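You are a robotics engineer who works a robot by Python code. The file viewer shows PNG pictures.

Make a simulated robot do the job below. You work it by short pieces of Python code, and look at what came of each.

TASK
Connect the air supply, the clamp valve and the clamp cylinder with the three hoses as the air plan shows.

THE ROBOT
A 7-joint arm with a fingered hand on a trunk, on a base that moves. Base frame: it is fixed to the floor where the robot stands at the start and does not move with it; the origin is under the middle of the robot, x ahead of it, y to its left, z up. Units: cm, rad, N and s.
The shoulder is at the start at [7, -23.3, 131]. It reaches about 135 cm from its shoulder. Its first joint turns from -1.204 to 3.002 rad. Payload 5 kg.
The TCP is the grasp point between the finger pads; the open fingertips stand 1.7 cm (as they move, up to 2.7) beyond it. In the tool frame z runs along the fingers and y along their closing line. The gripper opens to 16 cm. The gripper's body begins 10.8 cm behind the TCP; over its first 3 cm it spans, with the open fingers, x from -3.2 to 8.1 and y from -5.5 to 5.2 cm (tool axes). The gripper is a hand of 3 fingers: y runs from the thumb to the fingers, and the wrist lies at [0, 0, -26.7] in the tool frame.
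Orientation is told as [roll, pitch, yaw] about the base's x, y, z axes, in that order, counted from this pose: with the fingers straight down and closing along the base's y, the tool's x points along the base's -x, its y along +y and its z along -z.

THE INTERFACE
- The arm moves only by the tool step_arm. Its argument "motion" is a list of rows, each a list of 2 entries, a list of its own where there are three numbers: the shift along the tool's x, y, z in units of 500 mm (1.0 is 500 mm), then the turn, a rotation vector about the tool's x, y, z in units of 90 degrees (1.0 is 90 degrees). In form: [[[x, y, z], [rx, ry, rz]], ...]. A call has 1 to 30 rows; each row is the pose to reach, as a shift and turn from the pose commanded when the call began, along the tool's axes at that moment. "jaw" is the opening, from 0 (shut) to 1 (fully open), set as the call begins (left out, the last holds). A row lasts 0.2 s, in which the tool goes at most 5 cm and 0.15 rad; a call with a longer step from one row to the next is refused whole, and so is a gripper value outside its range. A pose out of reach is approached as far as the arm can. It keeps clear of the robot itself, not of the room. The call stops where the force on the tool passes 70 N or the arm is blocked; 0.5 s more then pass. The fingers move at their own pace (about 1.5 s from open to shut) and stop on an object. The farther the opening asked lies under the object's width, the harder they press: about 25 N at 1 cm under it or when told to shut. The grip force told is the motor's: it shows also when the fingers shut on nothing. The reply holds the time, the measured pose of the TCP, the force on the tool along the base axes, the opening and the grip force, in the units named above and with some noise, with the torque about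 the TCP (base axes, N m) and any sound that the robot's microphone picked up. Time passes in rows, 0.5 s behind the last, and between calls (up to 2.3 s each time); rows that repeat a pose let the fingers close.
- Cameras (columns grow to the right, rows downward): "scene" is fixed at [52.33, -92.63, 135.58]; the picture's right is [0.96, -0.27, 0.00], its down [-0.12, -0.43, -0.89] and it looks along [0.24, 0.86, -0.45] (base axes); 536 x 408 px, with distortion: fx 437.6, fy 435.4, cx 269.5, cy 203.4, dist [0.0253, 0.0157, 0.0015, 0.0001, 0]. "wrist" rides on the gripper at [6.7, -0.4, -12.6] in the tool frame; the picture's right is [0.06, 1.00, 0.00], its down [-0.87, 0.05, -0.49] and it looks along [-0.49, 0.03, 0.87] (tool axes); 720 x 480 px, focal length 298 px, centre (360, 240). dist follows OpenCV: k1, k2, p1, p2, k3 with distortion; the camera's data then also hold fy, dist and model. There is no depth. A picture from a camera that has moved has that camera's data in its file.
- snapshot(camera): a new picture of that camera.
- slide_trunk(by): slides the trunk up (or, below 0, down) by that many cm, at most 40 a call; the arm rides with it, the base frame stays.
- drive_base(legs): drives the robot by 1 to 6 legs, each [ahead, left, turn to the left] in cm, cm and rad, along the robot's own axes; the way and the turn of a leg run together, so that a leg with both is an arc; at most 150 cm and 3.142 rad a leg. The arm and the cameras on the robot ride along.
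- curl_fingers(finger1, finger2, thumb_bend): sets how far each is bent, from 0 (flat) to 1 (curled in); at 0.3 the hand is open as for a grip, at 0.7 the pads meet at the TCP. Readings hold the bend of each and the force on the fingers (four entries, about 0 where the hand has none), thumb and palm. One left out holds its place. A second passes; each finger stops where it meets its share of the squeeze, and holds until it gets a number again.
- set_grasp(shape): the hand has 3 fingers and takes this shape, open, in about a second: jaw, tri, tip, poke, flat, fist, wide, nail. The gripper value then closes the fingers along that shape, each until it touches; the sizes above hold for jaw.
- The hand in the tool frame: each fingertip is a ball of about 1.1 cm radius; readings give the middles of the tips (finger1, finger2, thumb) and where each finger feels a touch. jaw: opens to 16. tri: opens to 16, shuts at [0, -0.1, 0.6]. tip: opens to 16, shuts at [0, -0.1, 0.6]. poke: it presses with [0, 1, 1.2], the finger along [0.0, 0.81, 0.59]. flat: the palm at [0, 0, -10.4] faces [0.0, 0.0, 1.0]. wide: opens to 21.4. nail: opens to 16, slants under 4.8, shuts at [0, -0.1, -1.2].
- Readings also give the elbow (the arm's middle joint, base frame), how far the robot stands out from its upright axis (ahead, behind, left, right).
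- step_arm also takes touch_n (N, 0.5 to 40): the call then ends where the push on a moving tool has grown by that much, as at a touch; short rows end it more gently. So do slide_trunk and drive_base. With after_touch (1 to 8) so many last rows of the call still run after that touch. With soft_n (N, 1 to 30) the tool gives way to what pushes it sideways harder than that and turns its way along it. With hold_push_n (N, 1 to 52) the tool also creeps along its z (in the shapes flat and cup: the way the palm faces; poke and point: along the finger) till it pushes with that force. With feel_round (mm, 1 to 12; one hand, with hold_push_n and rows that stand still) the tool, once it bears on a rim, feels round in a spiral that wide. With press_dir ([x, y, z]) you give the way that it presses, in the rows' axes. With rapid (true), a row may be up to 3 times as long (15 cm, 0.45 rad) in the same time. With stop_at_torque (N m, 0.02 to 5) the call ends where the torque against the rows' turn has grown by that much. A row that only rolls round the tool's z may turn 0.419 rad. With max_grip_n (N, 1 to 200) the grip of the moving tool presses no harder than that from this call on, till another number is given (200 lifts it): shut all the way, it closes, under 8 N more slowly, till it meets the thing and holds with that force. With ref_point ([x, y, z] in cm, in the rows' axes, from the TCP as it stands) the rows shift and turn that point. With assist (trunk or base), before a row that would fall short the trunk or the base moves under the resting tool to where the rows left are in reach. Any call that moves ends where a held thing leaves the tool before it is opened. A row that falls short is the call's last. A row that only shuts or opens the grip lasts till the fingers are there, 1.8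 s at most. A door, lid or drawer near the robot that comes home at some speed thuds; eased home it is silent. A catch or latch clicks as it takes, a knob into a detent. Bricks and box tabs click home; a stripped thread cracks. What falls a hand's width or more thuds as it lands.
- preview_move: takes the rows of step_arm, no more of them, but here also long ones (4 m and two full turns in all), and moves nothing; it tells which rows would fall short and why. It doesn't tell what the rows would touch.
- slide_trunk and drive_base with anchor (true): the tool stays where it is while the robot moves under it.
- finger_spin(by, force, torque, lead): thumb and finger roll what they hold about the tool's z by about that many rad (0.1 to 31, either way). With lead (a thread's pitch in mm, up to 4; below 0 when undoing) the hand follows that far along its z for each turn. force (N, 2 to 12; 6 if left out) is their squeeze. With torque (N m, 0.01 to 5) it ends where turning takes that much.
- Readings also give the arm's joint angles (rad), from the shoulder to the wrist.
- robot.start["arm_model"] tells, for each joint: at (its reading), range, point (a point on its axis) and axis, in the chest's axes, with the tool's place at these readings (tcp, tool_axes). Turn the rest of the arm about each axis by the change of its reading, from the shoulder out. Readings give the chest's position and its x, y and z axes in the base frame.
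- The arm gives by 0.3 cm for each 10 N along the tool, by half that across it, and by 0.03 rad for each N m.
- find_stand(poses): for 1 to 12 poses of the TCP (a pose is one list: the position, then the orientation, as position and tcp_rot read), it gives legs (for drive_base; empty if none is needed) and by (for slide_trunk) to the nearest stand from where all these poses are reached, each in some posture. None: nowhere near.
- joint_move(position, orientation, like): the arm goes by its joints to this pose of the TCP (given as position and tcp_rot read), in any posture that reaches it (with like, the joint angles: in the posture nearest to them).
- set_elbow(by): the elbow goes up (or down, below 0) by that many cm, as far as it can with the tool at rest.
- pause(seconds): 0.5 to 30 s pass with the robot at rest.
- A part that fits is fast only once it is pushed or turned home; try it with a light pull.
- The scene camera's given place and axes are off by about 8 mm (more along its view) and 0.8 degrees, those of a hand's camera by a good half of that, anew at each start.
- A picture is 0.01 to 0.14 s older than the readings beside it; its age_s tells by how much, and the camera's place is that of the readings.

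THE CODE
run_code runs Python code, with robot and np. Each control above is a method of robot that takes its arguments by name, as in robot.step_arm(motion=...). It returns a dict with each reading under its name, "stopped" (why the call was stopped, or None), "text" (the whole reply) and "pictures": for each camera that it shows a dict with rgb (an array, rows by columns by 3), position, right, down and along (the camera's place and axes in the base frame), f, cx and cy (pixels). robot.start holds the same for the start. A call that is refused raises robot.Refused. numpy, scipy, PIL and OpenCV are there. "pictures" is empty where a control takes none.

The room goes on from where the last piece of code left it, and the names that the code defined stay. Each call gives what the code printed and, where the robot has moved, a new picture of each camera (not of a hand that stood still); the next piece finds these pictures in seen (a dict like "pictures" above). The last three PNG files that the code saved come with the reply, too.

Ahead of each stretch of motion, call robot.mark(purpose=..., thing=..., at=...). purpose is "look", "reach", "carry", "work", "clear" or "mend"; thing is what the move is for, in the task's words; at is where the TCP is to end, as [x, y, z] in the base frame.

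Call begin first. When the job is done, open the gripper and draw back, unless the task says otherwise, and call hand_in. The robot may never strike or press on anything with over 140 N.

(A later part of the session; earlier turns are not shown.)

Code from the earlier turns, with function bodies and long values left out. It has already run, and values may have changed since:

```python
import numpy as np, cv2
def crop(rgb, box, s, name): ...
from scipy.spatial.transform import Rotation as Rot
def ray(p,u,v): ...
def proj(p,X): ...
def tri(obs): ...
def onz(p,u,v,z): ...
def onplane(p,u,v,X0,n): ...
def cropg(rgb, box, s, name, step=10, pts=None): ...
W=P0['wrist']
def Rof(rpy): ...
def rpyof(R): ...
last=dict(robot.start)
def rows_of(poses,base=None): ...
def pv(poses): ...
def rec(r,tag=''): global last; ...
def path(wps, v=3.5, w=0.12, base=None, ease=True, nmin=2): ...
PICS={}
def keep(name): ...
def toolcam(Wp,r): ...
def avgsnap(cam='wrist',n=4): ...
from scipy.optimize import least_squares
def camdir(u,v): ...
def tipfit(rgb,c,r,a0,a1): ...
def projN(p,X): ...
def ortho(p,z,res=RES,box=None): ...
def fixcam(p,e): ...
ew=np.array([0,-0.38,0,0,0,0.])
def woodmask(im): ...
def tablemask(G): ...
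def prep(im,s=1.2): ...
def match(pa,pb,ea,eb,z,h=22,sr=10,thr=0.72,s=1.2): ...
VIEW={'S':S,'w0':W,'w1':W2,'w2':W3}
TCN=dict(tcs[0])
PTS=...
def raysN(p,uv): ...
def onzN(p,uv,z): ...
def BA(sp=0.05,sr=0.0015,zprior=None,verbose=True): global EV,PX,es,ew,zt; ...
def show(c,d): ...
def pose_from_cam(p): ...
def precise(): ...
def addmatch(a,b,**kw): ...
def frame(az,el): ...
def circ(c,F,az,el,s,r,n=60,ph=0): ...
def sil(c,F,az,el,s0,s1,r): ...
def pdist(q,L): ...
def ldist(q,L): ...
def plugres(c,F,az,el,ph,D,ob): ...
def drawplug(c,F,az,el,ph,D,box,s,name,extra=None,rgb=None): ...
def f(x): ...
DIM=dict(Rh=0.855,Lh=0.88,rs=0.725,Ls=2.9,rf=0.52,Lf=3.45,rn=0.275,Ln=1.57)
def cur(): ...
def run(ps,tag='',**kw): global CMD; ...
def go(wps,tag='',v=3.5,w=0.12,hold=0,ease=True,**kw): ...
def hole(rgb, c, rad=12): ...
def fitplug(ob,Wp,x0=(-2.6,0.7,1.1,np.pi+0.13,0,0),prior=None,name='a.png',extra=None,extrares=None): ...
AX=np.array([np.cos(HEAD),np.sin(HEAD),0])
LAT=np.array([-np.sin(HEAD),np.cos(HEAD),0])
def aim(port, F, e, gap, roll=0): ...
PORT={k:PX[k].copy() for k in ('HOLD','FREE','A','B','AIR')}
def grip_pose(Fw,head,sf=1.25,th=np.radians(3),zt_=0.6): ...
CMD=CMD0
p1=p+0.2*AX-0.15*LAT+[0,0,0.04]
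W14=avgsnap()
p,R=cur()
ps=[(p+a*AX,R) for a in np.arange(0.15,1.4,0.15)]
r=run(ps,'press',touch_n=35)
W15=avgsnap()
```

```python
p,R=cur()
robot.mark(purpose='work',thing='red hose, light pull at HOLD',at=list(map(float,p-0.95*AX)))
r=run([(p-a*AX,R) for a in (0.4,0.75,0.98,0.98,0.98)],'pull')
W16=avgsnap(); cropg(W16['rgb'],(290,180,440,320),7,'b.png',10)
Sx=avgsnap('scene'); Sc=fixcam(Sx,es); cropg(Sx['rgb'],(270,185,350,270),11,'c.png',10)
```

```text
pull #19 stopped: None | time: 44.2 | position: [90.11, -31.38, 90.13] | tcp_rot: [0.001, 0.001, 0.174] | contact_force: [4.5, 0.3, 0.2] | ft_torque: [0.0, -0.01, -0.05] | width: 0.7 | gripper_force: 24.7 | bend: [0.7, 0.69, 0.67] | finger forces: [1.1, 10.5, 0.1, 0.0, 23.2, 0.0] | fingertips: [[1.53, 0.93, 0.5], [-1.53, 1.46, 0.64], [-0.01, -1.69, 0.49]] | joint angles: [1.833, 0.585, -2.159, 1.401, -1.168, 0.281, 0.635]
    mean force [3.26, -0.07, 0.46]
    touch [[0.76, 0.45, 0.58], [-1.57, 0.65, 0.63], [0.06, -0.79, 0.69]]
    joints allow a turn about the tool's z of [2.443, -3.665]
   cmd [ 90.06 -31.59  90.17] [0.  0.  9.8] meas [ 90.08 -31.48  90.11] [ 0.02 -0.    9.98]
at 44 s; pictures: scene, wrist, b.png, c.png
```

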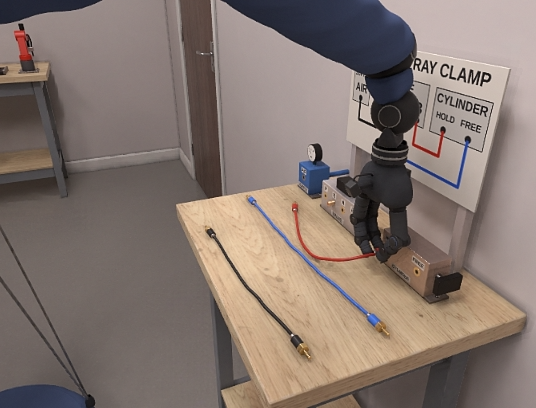

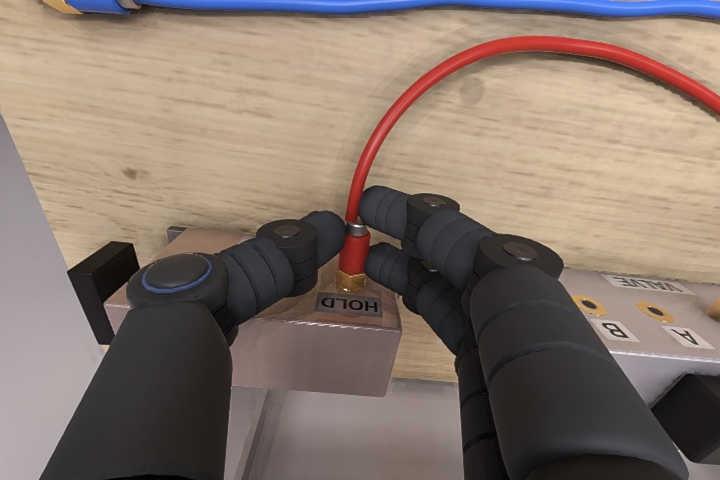

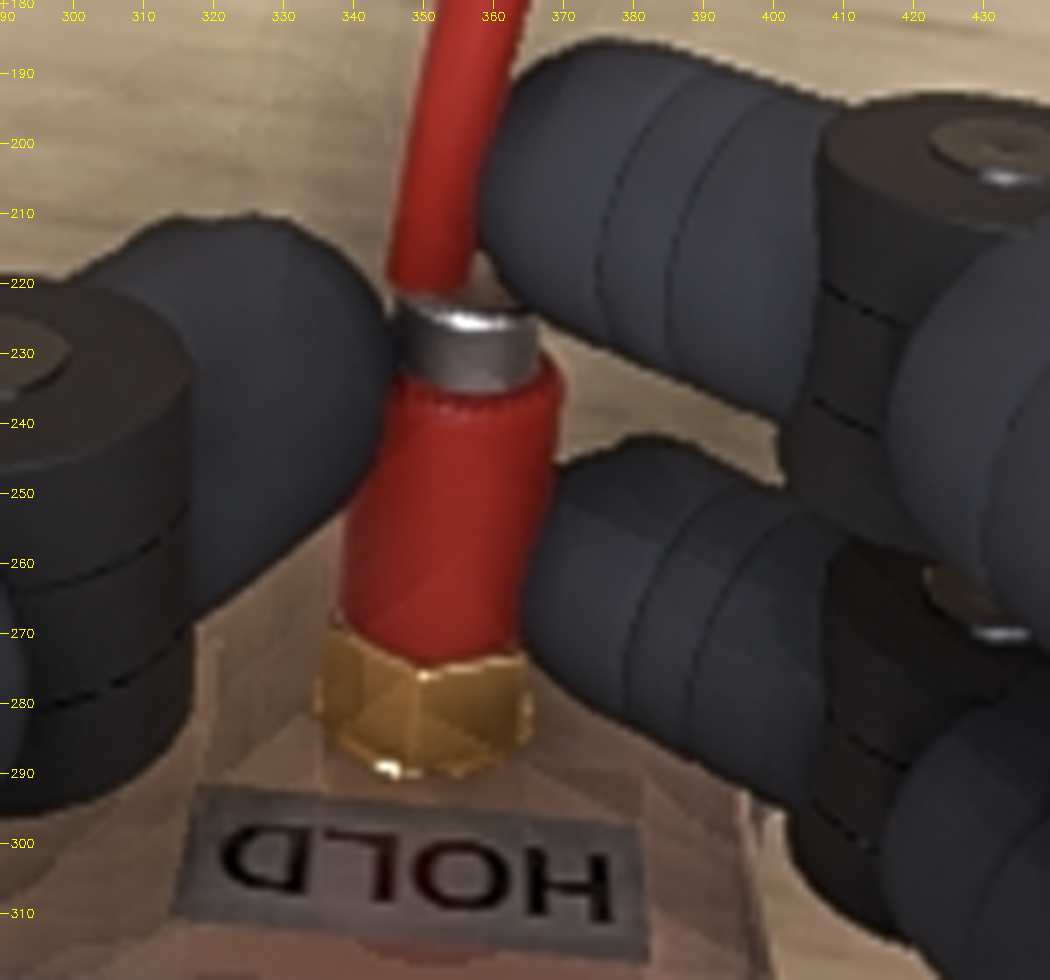

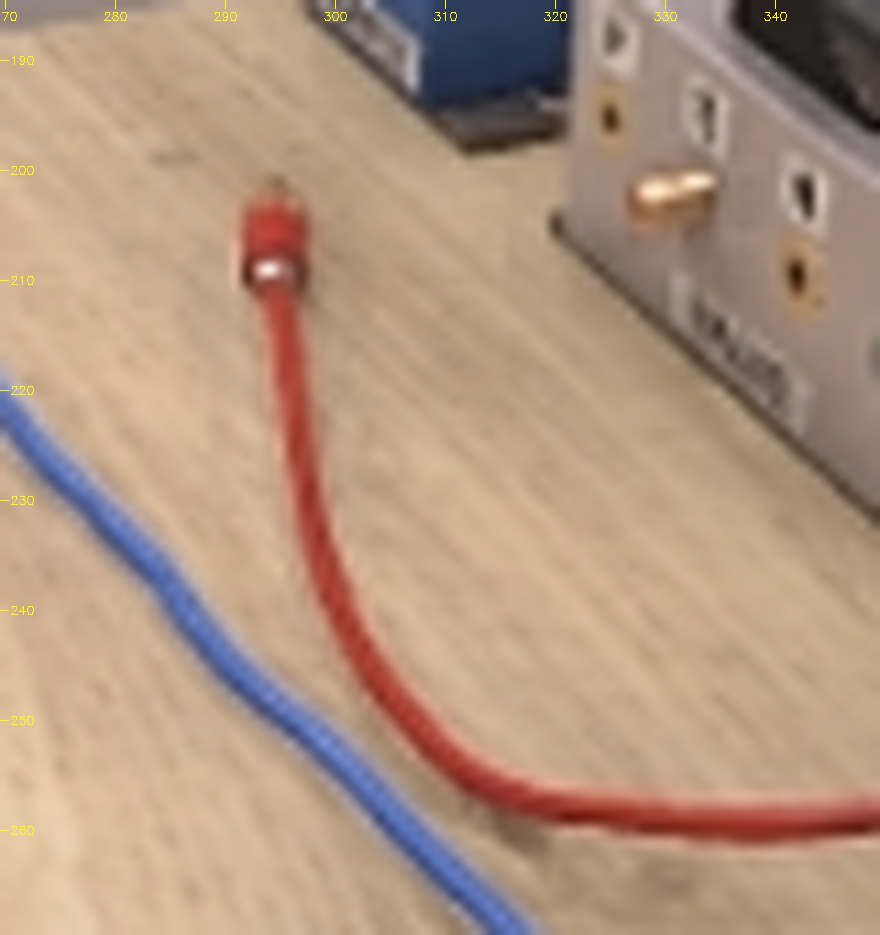

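```python
zt=85.0; ZA=zt+0.73
a=onz(Sc,294.2,209.3,ZA+0.1); b=onz(Sc,294.7,201,ZA); c_=onz(Sc,296,224,zt+0.3); print(a,b,c_,np.degrees(np.arctan2(*(b-a)[1::-1])),np.degrees(np.arctan2(*(a-c_)[1::-1])))
for q in (a,b): print('to face',(PORT['A']-q)@AX,'lat from A',(q-PORT['A'])@LAT)
print('valve left end',(onz(Sc,322.5,180,92.7)-PORT['A'])@LAT, 'supply right',(PX['supc2']-PORT['A'])@LAT)
print('blue',onz(Sc,270,222,zt+.3),onz(Sc,258,207,zt+.4))
```

```text
[82.71 -4.   85.83] [84.33  0.44 85.73] [ 81.12 -10.11  85.3 ] 70.0022881103615 75.41317111749736
to face 6.773177121598022 lat from A 10.691482582502763
to face 4.642686530735421 lat from A 14.909555634581613
valve left end 10.027093071959069 supply right 17.104436213870787
blue [75.6  -7.51 85.3 ] [74.74  0.49 85.4 ]
at 44 s; pictures: none, as the robot has not moved
```

```python
p,R=cur()
robot.mark(purpose='clear',thing='red hose, plug in HOLD',at=list(map(float,p+[-0.6,0,3.5])))
ph=np.array([81.3,-2.7,91.5]); Rh=Rof([0,0,np.radians(77)])
pa=p+0.12*AX
ps=[(pa,R)]*3
CMD0=CMD; CMD=[pa,R]
ps+=path([(pa+[-0.7,0,3.2],R),((83.5,-18,95),[0,0,np.radians(45)]),(ph,Rh)],v=3.2,w=0.12); CMD=CMD0
print(len(ps))
robot.mark(purpose='reach',thing='red hose, left plug',at=[81.3,-2.7,86.8])
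r=run(ps,'hoverRL',jaw=0.34)
```

```text
17
hoverRL #20 stopped: None | time: 48.1 | position: [80.95, -2.77, 91.63] | tcp_rot: [0.004, 0.0, 1.344] | contact_force: [1.1, -0.3, -0.5] | ft_torque: [-0.03, -0.02, 0.0] | width: 5.45 | gripper_force: 0.1 | bend: [0.56, 0.56, 0.56] | finger forces: [0.0, 0.1, 0.0, 0.0, 0.0, 0.1] | fingertips: [[1.46, 3.82, 0.58], [-1.46, 3.78, 0.58], [0.01, -3.95, 0.52]] | joint angles: [1.885, 0.281, -2.135, 1.616, -1.087, 0.278, -0.028]
    joints allow a turn about the tool's z of [3.142, -3.142]
   cmd [81.3 -2.7 91.5] [ 0.  0. 77.] meas [81.04 -2.8  91.55] [ 0.2   0.08 76.99]
at 48 s; pictures: scene, wrist
```

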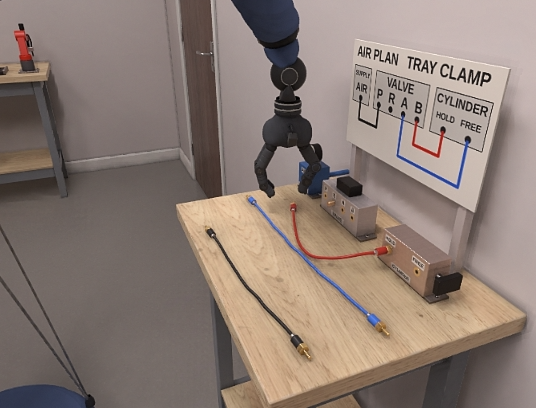

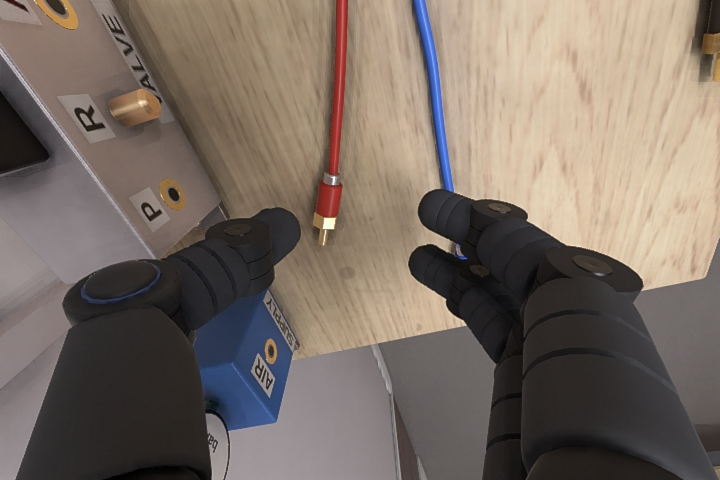

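```python
W17=avgsnap(); PICS['hoverRL']=dict(wrist=W17,scene=avgsnap('scene'),r=last)
VIEW['w8']=W17
for a,b in [('w0','w8'),('w1','w8')]: addmatch(a,b)
PTS['AIR']['w8']=hole(W17['rgb'],(270,351),7); PTS['AIR']['w0']=hole(W['rgb'],(205.6,289.2),5)
PTS['P']={'S':(325,195),'w8':hole(W17['rgb'],(173,194.5),11)}
PTS['A']['w8']=hole(W17['rgb'],(57,6),16) if False else PTS['A'].get('w8',None)
if PTS['A']['w8'] is None: del PTS['A']['w8']
print(PTS['P'],PTS['AIR'])
C=BA(sp=0.08,zprior=(85.0,0.03))
cropg(W17['rgb'],(300,160,360,255),11,'a.png',10)
cropg(W17['rgb'],(20,0,260,300),3,'b.png',20)
```

```text
w0 w8 52 [ 0.32 -0.02] [0.01 0.05]
w1 w8 25 [ 0.27 -0.06] [0.01 0.04]
{'S': (325, 195), 'w8': (np.float64(173.19239497374343), np.float64(193.96009939984995))} {'S': (303.2, 176.7), 'w0': (np.float64(205.63156906906906), np.float64(289.49305555555554)), 'w8': (np.float64(270.6027187902188), np.float64(350.74814993564996))}
cost 124.52413379136499 ew [ 0.05 -0.45  0.16] [-0.02 -0.09 -0.02] sd [0.03 0.03 0.04] [0.08 0.07 0.08]
es [-0.17  0.17 -0.79] [-0.58 -0.26  0.41] zt 84.9934195661585 0.028057183819358813
w0 [-0.02  0.03  0.06] [-0.05  0.05  0.02]
w1 [0.01 0.   0.02] [ 0.02 -0.02  0.03]
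w2 [-0.04 -0.03  0.09] [ 0.01 -0.04  0.06]
w3 [ 0.08 -0.02  0.03] [0.   0.05 0.  ]
w4 [-0.04 -0.    0.03] [-0.   -0.01 -0.03]
w5 [ 0.19  0.04 -0.05] [-0.01  0.02  0.  ]
w6 [-0.04  0.07 -0.06] [-0.01 -0.05 -0.03]
w7 [ 0.01 -0.01 -0.08] [0.01 0.05 0.05]
w8 [ 0.21  0.04 -0.03] [-0.01  0.01 -0.1 ]
corner [55.24  8.87 84.96] [0.09 0.15 0.25] [[-0.3, 0.0], [-0.0, 0.1]]
AIR [88.57  6.02 89.5 ] [0.08 0.08 0.07] [[-0.0, 0.3], [-0.0, -0.0], [-0.0, 0.1]]
supc1 [88.31  9.06 92.68] [0.14 0.11 0.13] [[0.0, -0.0], [0.0, -0.0]]
supc2 [88.94  3.15 92.79] [0.14 0.11 0.13] [[0.4, -0.4], [0.0, -0.3]]
B [ 91.2  -17.78  89.53] [0.11 0.07 0.13] [[-0.1, 0.1], [-0.0, 0.1]]
A [ 90.76 -13.83  89.55] [0.07 0.07 0.06] [[0.0, 0.1], [-0.0, -0.0], [0.0, 0.0]]
valveTR [ 91.68 -19.63  92.67] [0.12 0.07 0.12] [[0.1, -0.1], [0.0, -0.1]]
HOLD [ 92.7  -31.14  89.55] [0.08 0.05 0.09] [[-0.1, -0.0], [0.1, 0.1], [-0.1, -0.1], [0.0, -0.0], [-0.2, 0.1], [0.3, 0.2]]
FREE [ 93.62 -39.05  89.52] [0.09 0.06 0.15] [[-0.1, 0.1], [0.0, 0.0]]
bktipR [ 69.98 -49.27  85.67] [0.11 0.11 0.16] [[-0.0, -0.0], [0.0, 0.0]]
rdtipR [ 89.65 -45.18  85.68] [0.07 0.08 0.15] [[0.2, -0.0], [-0.1, -0.1]]
P [89.85 -5.89 89.57] [0.13 0.07 0.17] [[-0.1, 0.1], [-0.0, 0.0]]
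[[0.4, 1.2], [1.5, -0.4], [-1.6, -1.5], [0.4, 1.3], [1.4, -0.3], [-1.6, -1.4], [-1.1, -0.9], [-1.3, -0.7], [-0.4, 1.0]]
at 48 s; pictures: a.png, b.png
```

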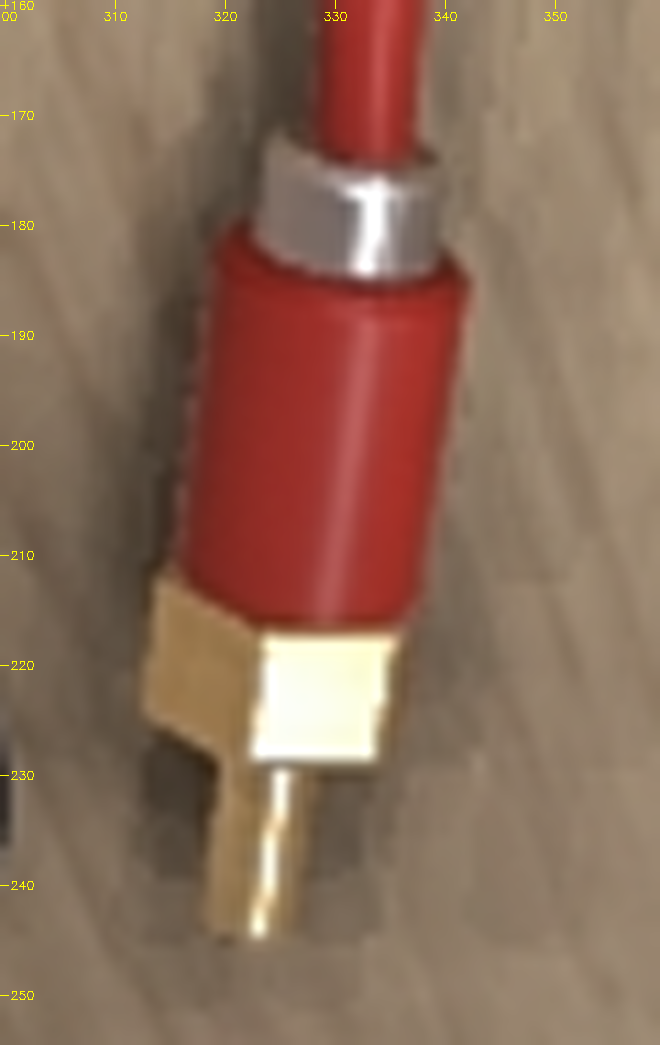

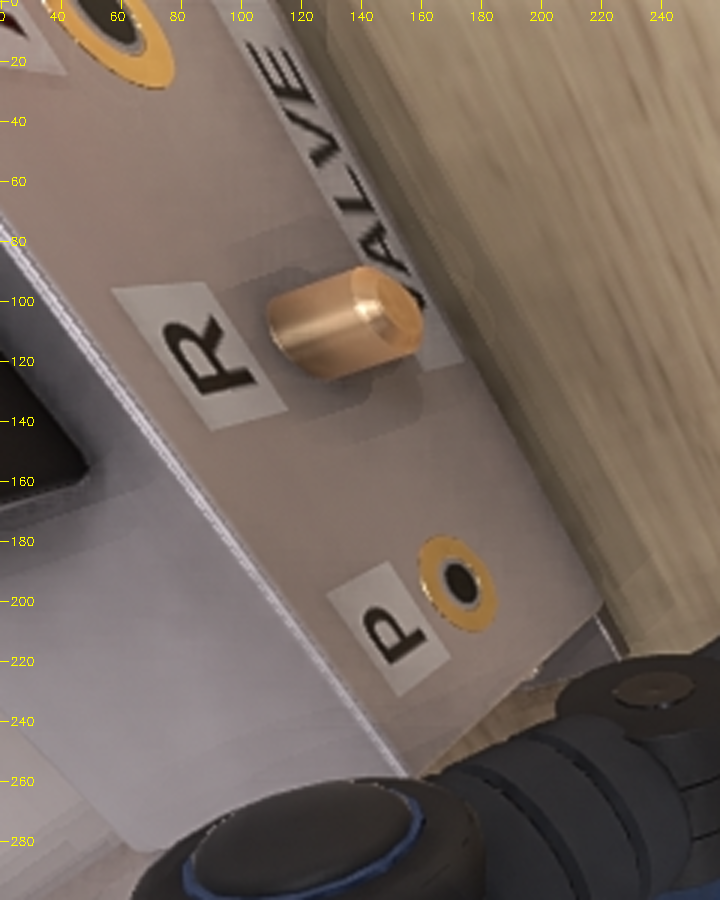

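```python
HEAD=np.radians(6.45); AX=np.array([np.cos(HEAD),np.sin(HEAD),0]); LAT=np.array([-np.sin(HEAD),np.cos(HEAD),0])
PORT={k:PX[k].copy() for k in ('HOLD','FREE','A','B','AIR','P')}
for k in PORT: PORT[k][2]=89.53; print(k,(PORT[k]-PORT['A'])@AX,(PORT[k]-PORT['A'])@LAT)
def fittable(c,ob,F0,az0,name='a.png'):
    best=None
    for ph in np.radians([0,15,30,45]):
        f=lambda x:np.r_[plugres(c,x[:3],x[3],x[4],x[5],DIM,ob)/0.4,(x[2]-ZA)/0.04,x[4]/0.02]
        s=least_squares(f,np.r_[F0[:2],ZA,az0,0,ph],loss='soft_l1',f_scale=1.5)
        if best is None or s.cost<best.cost: best=s
    x=best.x; print('face',x[:3],'heading',np.degrees(x[3]),'el',np.degrees(x[4]),'cost',best.cost)
    u,v=proj(c,x[:3]).astype(int); drawplug(c,x[:3],x[3],x[4],x[5],DIM,(u-40,max(0,v-70),u+40,v+35),9,name)
    return x[:3],x[3]
ob=dict(hr=[(323.3,217),(336,217.3),(313.8,212.3)],hf=[(322.3,228.5),(334,228.7),(312.3,223.8)],sl=[(318.8,186),(315.7,208),(342,188),(338,211)],ni=[(319.4,231),(318.3,241),(328,231),(326.6,241)],c_tip=[(322.5,245.3)],c_sr=[(331,188)],c_ff=[(332,185.2)],c_fr=[(332,176)])
Fw,hd=fittable(C['w8'],ob,(83.8,-1),np.radians(72))
p8,R8=pose_from_cam(fixcam(W17,EV['w8'])); print('hand',p8,np.degrees(rpyof(R8)),'cmd',CMD[0])
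c=C['w8']
print('sil tip',onplane(c,149,101.5,PORT['A']+4*LAT,LAT), (onplane(c,149,101.5,PORT['A']+4*LAT,LAT)-PORT['A'])@AX, 'radius',(onplane(c,161,107,PORT['A']-1.5*AX,AX)-PORT['A']),(onplane(c,140,88.5,PORT['A']-1.5*AX,AX)-PORT['A']))
q=onz(c,157,257,92.7); print('valve corner',q,(q-PORT['A'])@AX,(q-PORT['A'])@LAT)
print('blue',onz(c,447,180,zt+.35),onz(c,460,250,zt+.7))
pg,Rg=grip_pose(Fw,hd,sf=1.2,th=np.radians(4)); print(pg,np.degrees(rpyof(Rg)))
```

```text
HOLD -0.014771849320684333 -17.426706723540487
FREE 0.014565263446132333 -25.383510499023107
A 0.0 0.0
B -0.00017144882809083572 -3.976759432525128
AIR 0.06113312886476786 19.96448185299786
P -0.013223280482872515 7.987862577268155
face [83.47 -1.25 85.74] heading 69.86294445911166 el 0.016192775145601926 cost 10.035836254059806
hand [80.92 -2.77 91.52] [ 0.14  0.15 77.05] cmd [81.3 -2.7 91.5]
sil tip [ 88.79 -10.02  89.76] -1.5271794191427515 radius [-1.97  4.08 -0.42] [-1.88  3.28  0.28]
valve corner [89.69 -4.08 92.7 ] 0.03193920107010576 9.807171284278548
blue [75.18 -2.82 85.34] [74.46  2.38 85.69]
[82.58 -3.67 86.34] [ 0.    0.   73.86]
at 48 s; pictures: a.png
```

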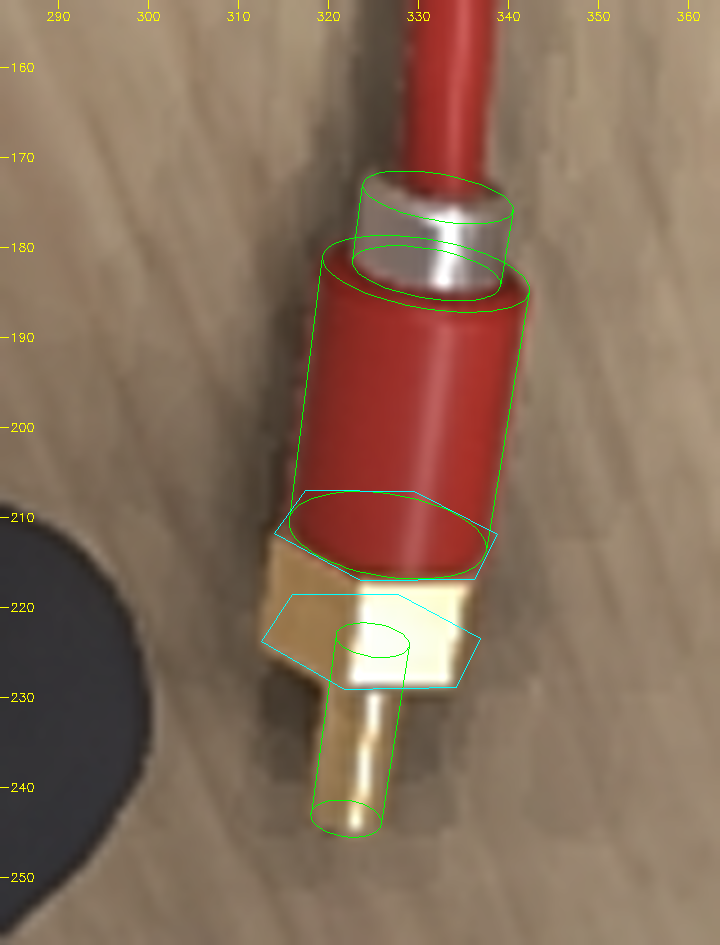

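```python
bias=CMD[0]-p8
pg,Rg=grip_pose(Fw,hd,sf=1.22,th=np.radians(4))
Rg=Rg@Rot.from_rotvec([np.radians(2),0,0]).as_matrix(); print('fingers lower:',(Rg@[0,1,0])[2])
G=pg+1.4*(Rg@[0,1,0])+bias*[1,1,0]
robot.mark(purpose='reach',thing='red hose, left plug',at=[float(G[0]),float(G[1]),86.85])
p,R=cur()
ps=path([((G[0],G[1],89.8),Rg)],v=0.9,w=0.03,ease=False)+[(np.array([G[0],G[1],z]),Rg) for z in [88.8,87.9,87.4,87.1,86.95,86.8,86.65,86.5]]
ps.append((ps[-1][0]+[0,0,0.04],Rg))
r=run(ps,'down',touch_n=2.5,after_touch=1)
W18=avgsnap(); cropg(W18['rgb'],(250,180,470,320),5,'b.png',10)
```

```text
fingers lower: -0.03489949670250097
down #21 stopped: None | time: 51.3 | position: [81.28, -3.11, 87.07] | tcp_rot: [-0.032, 0.001, 1.292] | contact_force: [-0.2, 0.2, 0.2] | ft_torque: [-0.01, 0.04, 0.01] | width: 5.45 | gripper_force: 0.1 | bend: [0.56, 0.57, 0.56] | finger forces: [0.1, 0.1, 0.0, 0.1, 0.0, 0.0] | fingertips: [[1.46, 3.82, 0.58], [-1.46, 3.78, 0.58], [0.01, -3.95, 0.52]] | joint angles: [1.834, 0.276, -2.155, 1.614, -1.054, 0.194, 0.031]
    joints allow a turn about the tool's z of [3.142, -3.142]
    a touch in row 10; it went on from row 12 
   cmd [81.61 -3.23 86.54] [-2.    0.   73.86] meas [81.3  -3.13 87.08] [-1.84  0.06 74.05]
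   CMD reset to measured
at 51 s; pictures: scene, wrist, b.png
```

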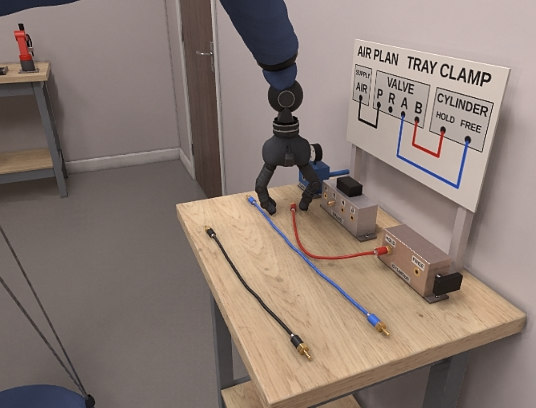

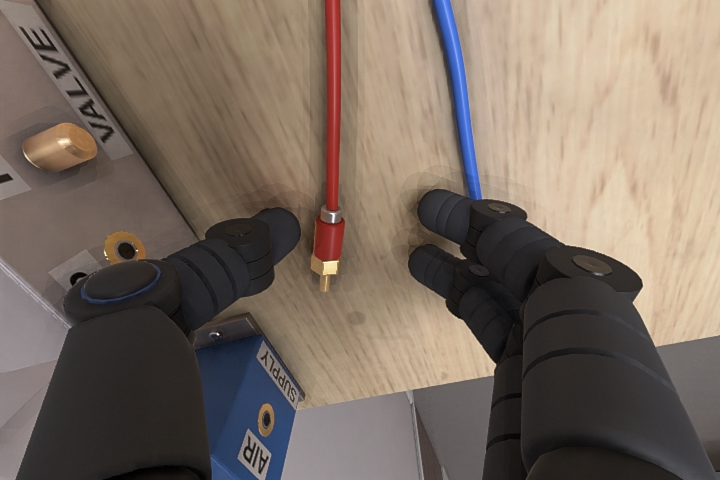

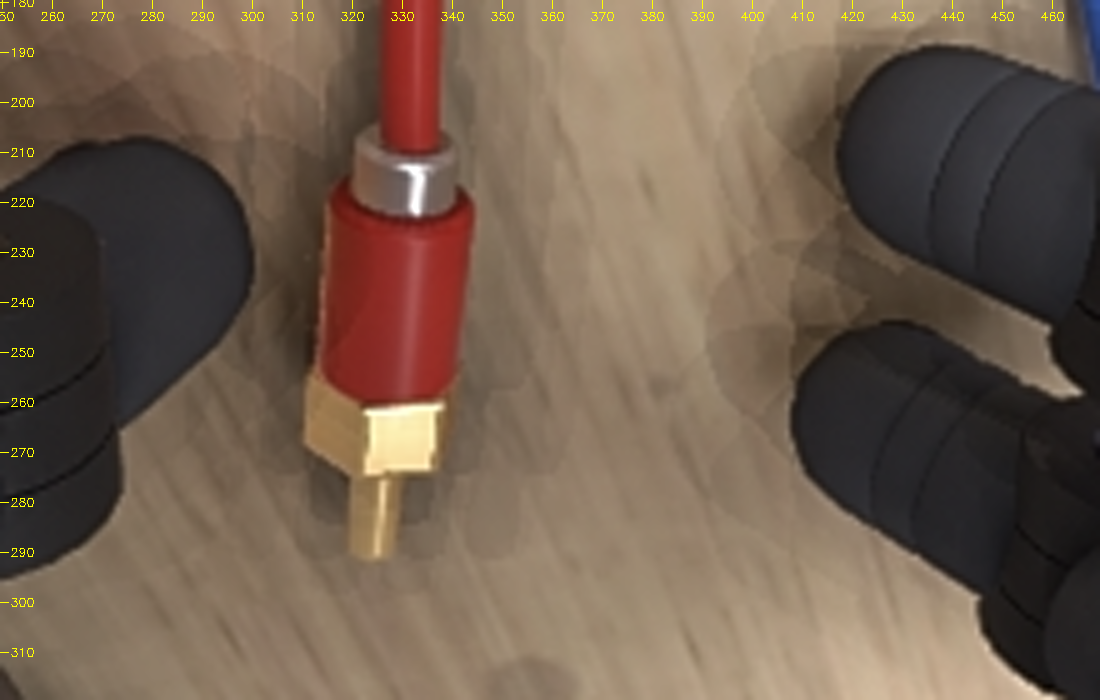

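```python
ob=dict(hr=[(322.7,260.5),(338,260.3),(311,254)],hf=[(322,274.3),(337,273.7),(310.3,267.3)],sl=[(315.2,225),(313.2,250),(344.2,225),(341,250)],ni=[(319.7,277),(319.3,288),(329.2,277),(328.2,288)],c_tip=[(324,291.6)],c_sr=[(330,225.7)],c_ff=[(331,222.8)],c_fr=[(331,212)])
F2,e2,x2=fitplug(ob,W18,x0=(-2.6,-1.5,1.3,np.pi+0.06,0,0),prior=(1.35,0.1,0.02))
for t in ([1.5,1.5,.6],[-1.5,1.7,.6],[0,-1.8,.5]): print('s',(F2+[0,1.4,0]-t)@e2)
Sx=avgsnap('scene',6); cropg(Sx['rgb'],(245,165,335,225),12,'b.png',10)
cropg(PICS['hoverRL']['scene']['rgb'],(245,150,335,215),12,'c.png',10)
```

```text
face [-2.43 -1.64  1.29] tip [-3.99 -1.76  1.27] yaw 4.2 el(down+) -0.5 sd [0.05 0.01 0.07] [0.29 0.59] cost 10.9
s 4.037323966468182
s 1.0600332211558938
s 2.2997596046597644
at 51 s; pictures: a.png, b.png, c.png
```

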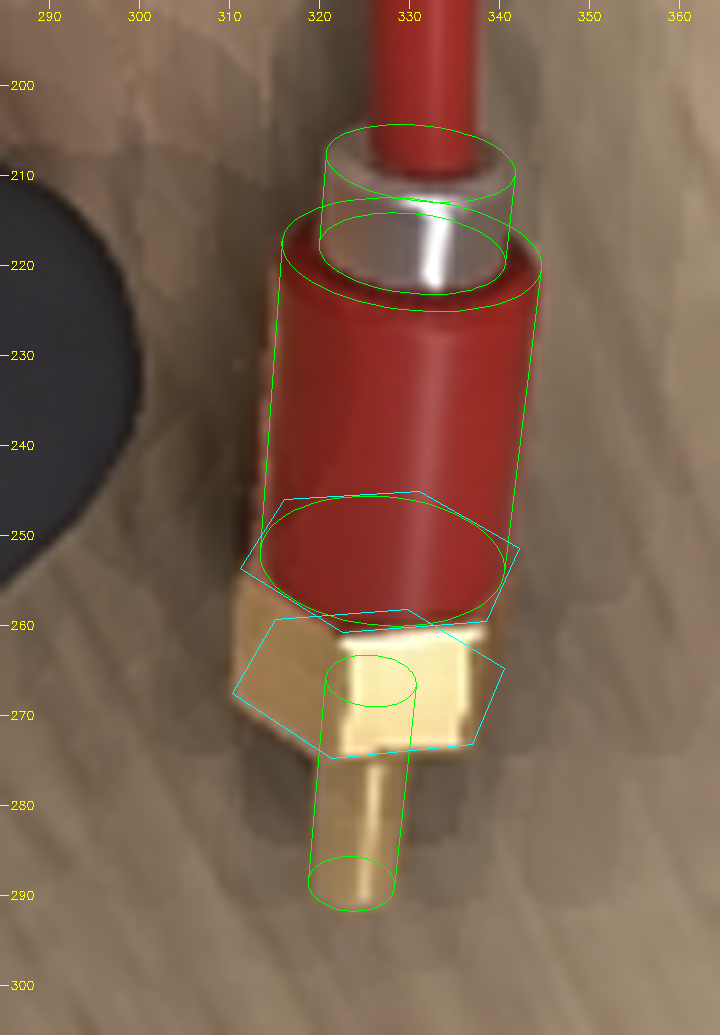

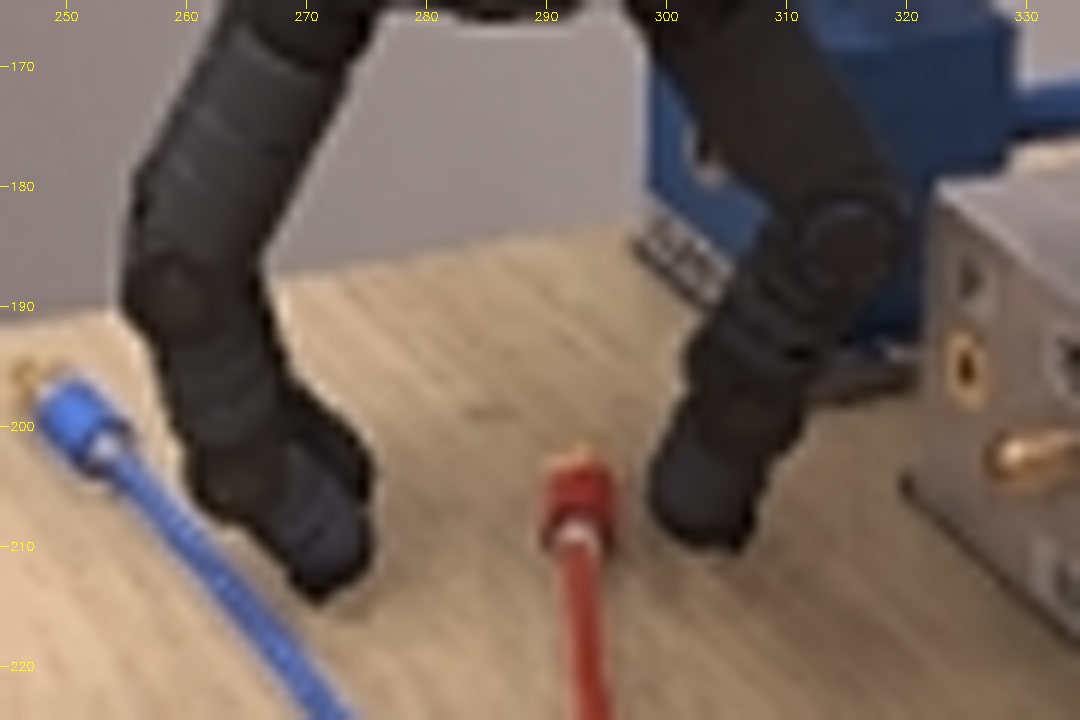

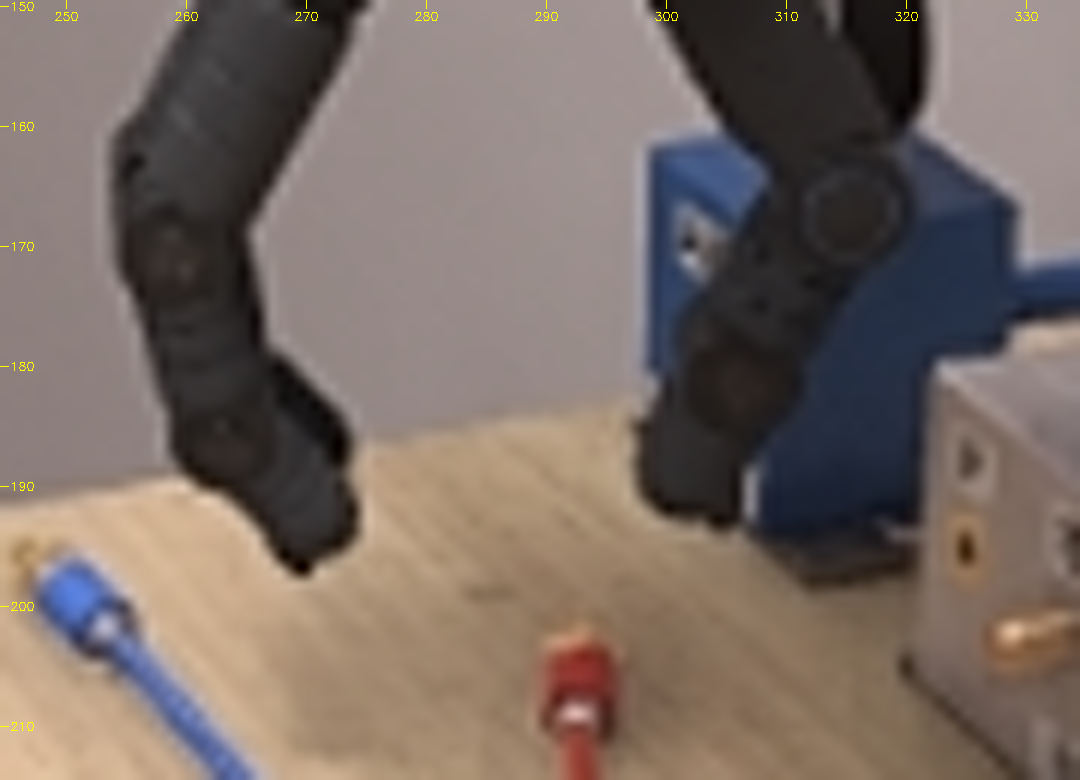

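```python
CMD=[np.array([G[0],G[1],87.05]),Rg]
p,R=cur(); R1=Rof([0,0,hd+np.radians(4)]); p1=p+R1@[0.2,0,0]+[0,0,-0.2]
robot.mark(purpose='reach',thing='red hose, left plug',at=list(map(float,p1)))
r=run([(p1,R1)]*14,'close',jaw=0)
W19=avgsnap(); cropg(W19['rgb'],(290,180,440,320),7,'b.png',10)
```

```text
close #22 stopped: None | time: 54.6 | position: [81.25, -3.36, 86.89] | tcp_rot: [0.002, -0.001, 1.29] | contact_force: [-0.5, 0.7, 2.0] | ft_torque: [0.0, 0.02, 0.0] | width: 0.69 | gripper_force: 9.3 | bend: [0.71, 0.68, 0.67] | finger forces: [2.8, 2.9, 0.0, 0.0, 7.1, 0.0] | fingertips: [[1.48, 0.76, 0.69], [-1.52, 1.51, 0.6], [0.01, -1.68, 0.51]] | joint angles: [1.827, 0.279, -2.154, 1.592, -1.058, 0.232, 0.009]
    mean force [-0.01, 0.04, 2.28]
    touch [[1.18, 0.32, 1.33], [-1.57, 0.68, 0.85], [0.14, -0.79, 0.93]]
    joints allow a turn about the tool's z of [3.142, -3.142]
   cmd [81.55 -3.42 86.85] [ 0.    0.   73.86] meas [81.34 -3.39 86.89] [ 0.12 -0.03 73.97]
at 55 s; pictures: scene, wrist, b.png
```

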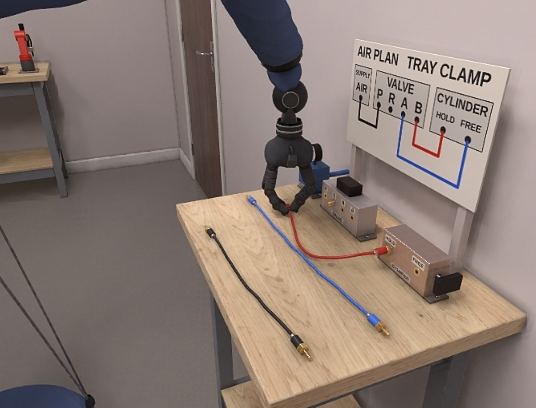

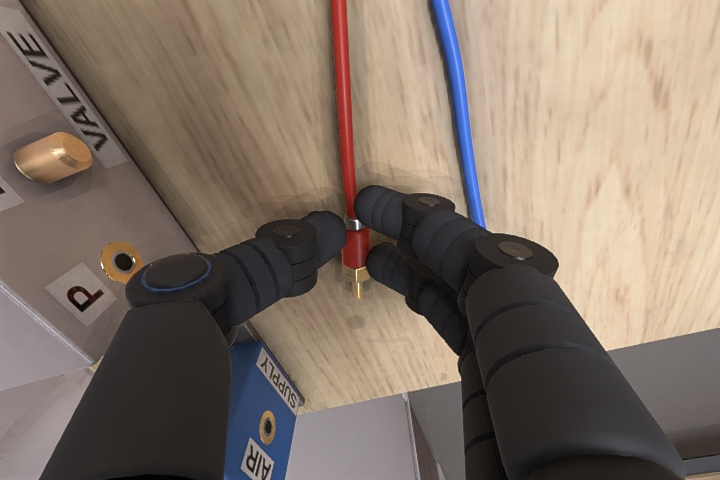

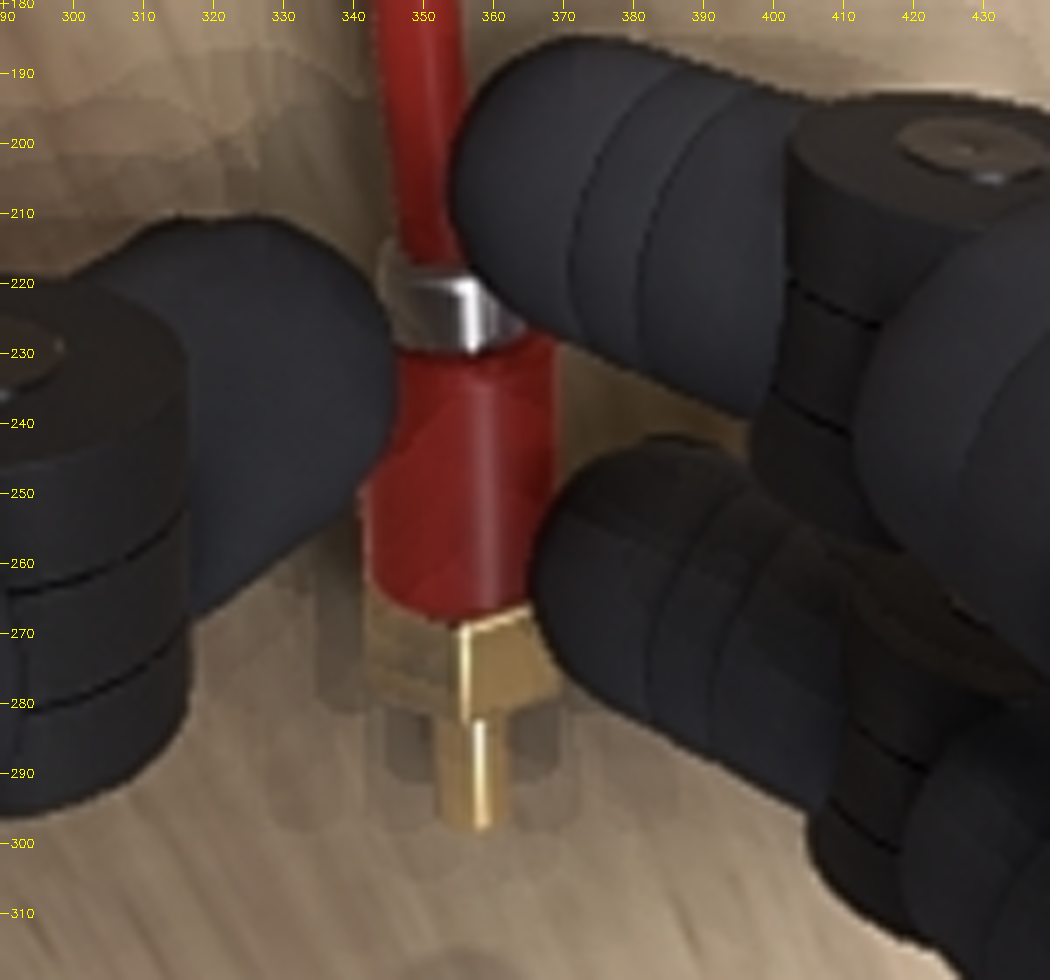

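```python
ob=dict(hr=[(355.8,269),(341.6,263.5)],hf=[(356,282.7),(341.8,277.3),(370,278.5)],sl=[(369,232),(369,245),(342,255)],ni=[(351.7,285),(352.3,295),(361.8,285),(362.2,295)],c_tip=[(357,299)],c_ff=[(355,230)],c_fr=[(355,219)],fe=[(344,217)])
F,e,x=fitplug(ob,W19,x0=(-2.6,0,1.15,np.pi-0.1,0,0),prior=(1.15,0.08,0.03))
pt,Rt=aim(PORT['B'],F,e,2.0); print(pt,np.degrees(rpyof(Rt)))
robot.mark(purpose='carry',thing='red hose, left plug to B',at=list(map(float,pt)))
p,R=cur()
r=go([(p+[0,0,1.6],R),((81.8,-9.5,92),[0,0,np.radians(45)]),(pt,Rt)],'preB',v=2.0,w=0.11)
W20=avgsnap(); cropg(W20['rgb'],(310,190,400,335),7,'b.png',10)
```

```text
face [-2.63  0.06  1.05] tip [-4.19  0.2   1.01] yaw -4.9 el(down+) -1.4 sd [0.05 0.01 0.06] [0.25 0.63] cost 7.4
[ 85.05 -18.31  90.64] [-0.06  1.41  1.54]
preB #23 stopped: None | time: 58.1 | position: [84.79, -18.22, 90.63] | tcp_rot: [0.003, 0.026, 0.034] | contact_force: [0.6, 1.0, -0.2] | ft_torque: [0.01, -0.01, 0.03] | width: 0.79 | gripper_force: 4.7 | bend: [0.71, 0.68, 0.67] | finger forces: [0.8, 1.5, 0.1, 0.1, 4.1, 0.0] | fingertips: [[1.48, 0.76, 0.69], [-1.49, 1.55, 0.59], [0.0, -1.7, 0.4]] | joint angles: [1.799, 0.499, -2.047, 1.538, -1.225, 0.229, 0.993]
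    touch [[0.81, 0.17, 0.86], [-1.62, 0.69, 0.83], [0.09, -0.78, 0.89]]
    joints allow a turn about the tool's z of [2.094, -4.189]
   cmd [ 85.05 -18.31  90.64] [-0.06  1.41  1.54] meas [ 84.72 -18.24  90.59] [0.14 1.52 1.89]
at 58 s; pictures: scene, wrist, a.png, b.png
```

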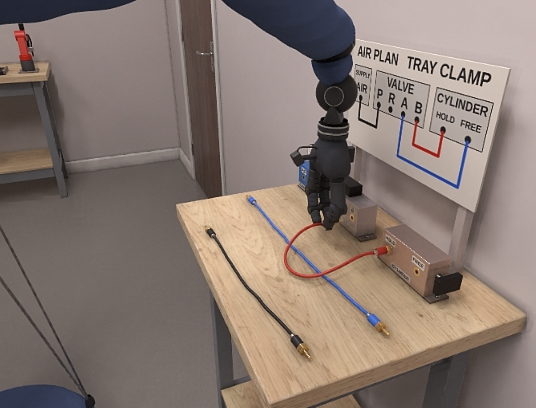

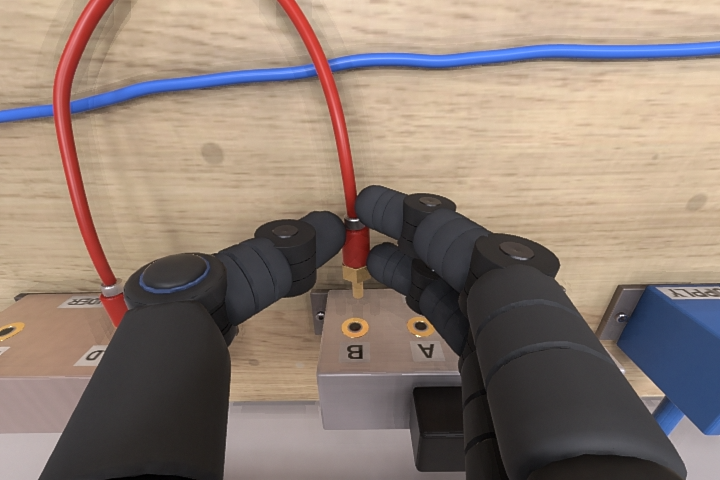

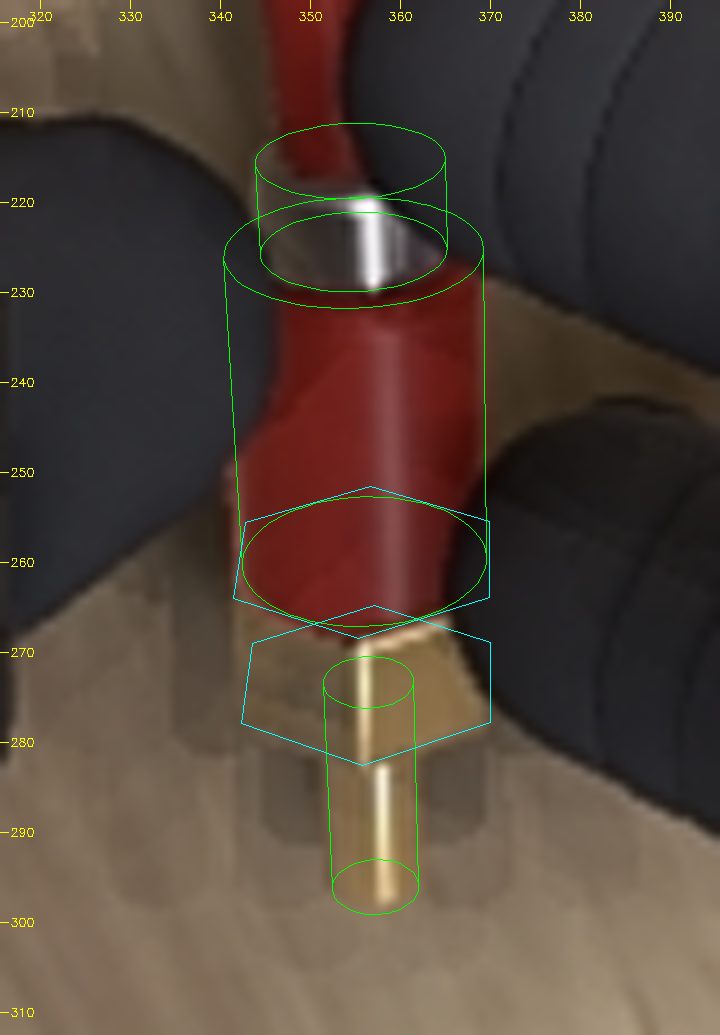

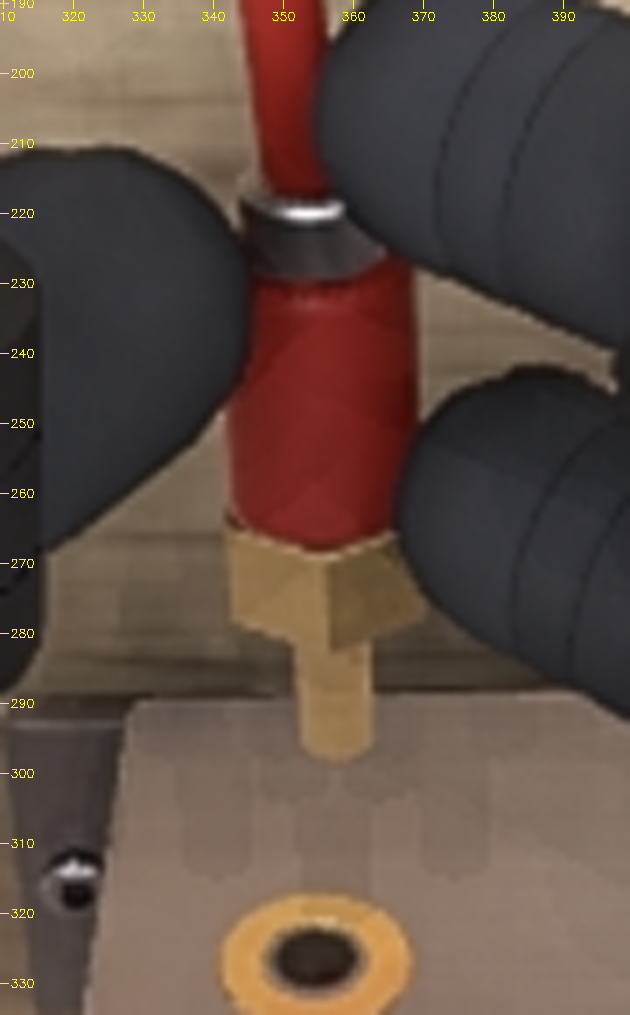

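```python
def port_in_tool(Wp,px,port,r,others=()):
    # best hand position from both pose readings and the pixel of the hole
    pc,Rc=pose_from_cam(Wp); pm=(pc+np.array(r['position']))/2; Rm=Rot.from_matrix([Rc,Rof(r['tcp_rot'])]).mean().as_matrix()
    T=fixcam(TCN,ew)
    obs=[(px,port)]+list(others)
    f=lambda p:np.r_[(p-pm)/0.08,np.concatenate([(proj(T,Rm.T@(Q-p))-q)/(0.3 if i==0 else 0.7) for i,(q,Q) in enumerate(obs)])]
    p=least_squares(f,pm).x; print('hand',p,'meas',pm,np.degrees(rpyof(Rm)),'bias',CMD[0]-p)
    return p,Rm
def offs(p,Rm,F,e,port):
    d=port-(p+Rm@(F+DIM['Ln']*e)); ew_=Rm@e
    print('axial %.2f lat %.2f z %.2f | plug heading err %.1f deg, elev %.1f deg'%(d@AX,d@LAT,d[2],np.degrees(np.arcsin(ew_@LAT)),np.degrees(np.arcsin(ew_[2])))); return d
ob=dict(hr=[(355.8,269),(341.8,264)],hf=[(356.3,282.3),(342.3,277.7),(370.3,277.3)],sl=[(369,232),(369.3,245),(342.2,255)],ni=[(351.7,284),(352.3,294),(362.4,284),(362.8,294)],c_tip=[(357.5,298.3)],c_ff=[(354,229.7)],c_fr=[(354,219.7)],c_sr=[(354,232.5)],fe=[(343.6,218)])
F,e,x=fitplug(ob,W20,x0=x,prior=(1.1,0.08,0.05))
hB=hole(W20['rgb'],(354.5,326.5),9); hA=hole(W20['rgb'],(421.5,326),9); print(hB,hA)
ph,Rm=port_in_tool(W20,hB,PORT['B'],last,[(hA,PORT['A'])]); d=offs(ph,Rm,F,e,PORT['B'])
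```

```text
face [-2.61  0.07  1.06] tip [-4.17  0.22  1.05] yaw -5.3 el(down+) -0.2 sd [0.05 0.01 0.06] [0.28 0.57] cost 4.7
(np.float64(354.5359461565097), np.float64(326.6243724030471)) (np.float64(420.28796972860124), np.float64(325.75691544885177))
hand [ 84.74 -18.17  90.6 ] meas [ 84.72 -18.24  90.59] [0.14 1.52 1.89] bias [ 0.32 -0.14  0.04]
axial 2.32 lat -0.23 z 0.09 | plug heading err 0.8 deg, elev -1.3 deg
at 58 s; pictures: a.png
```

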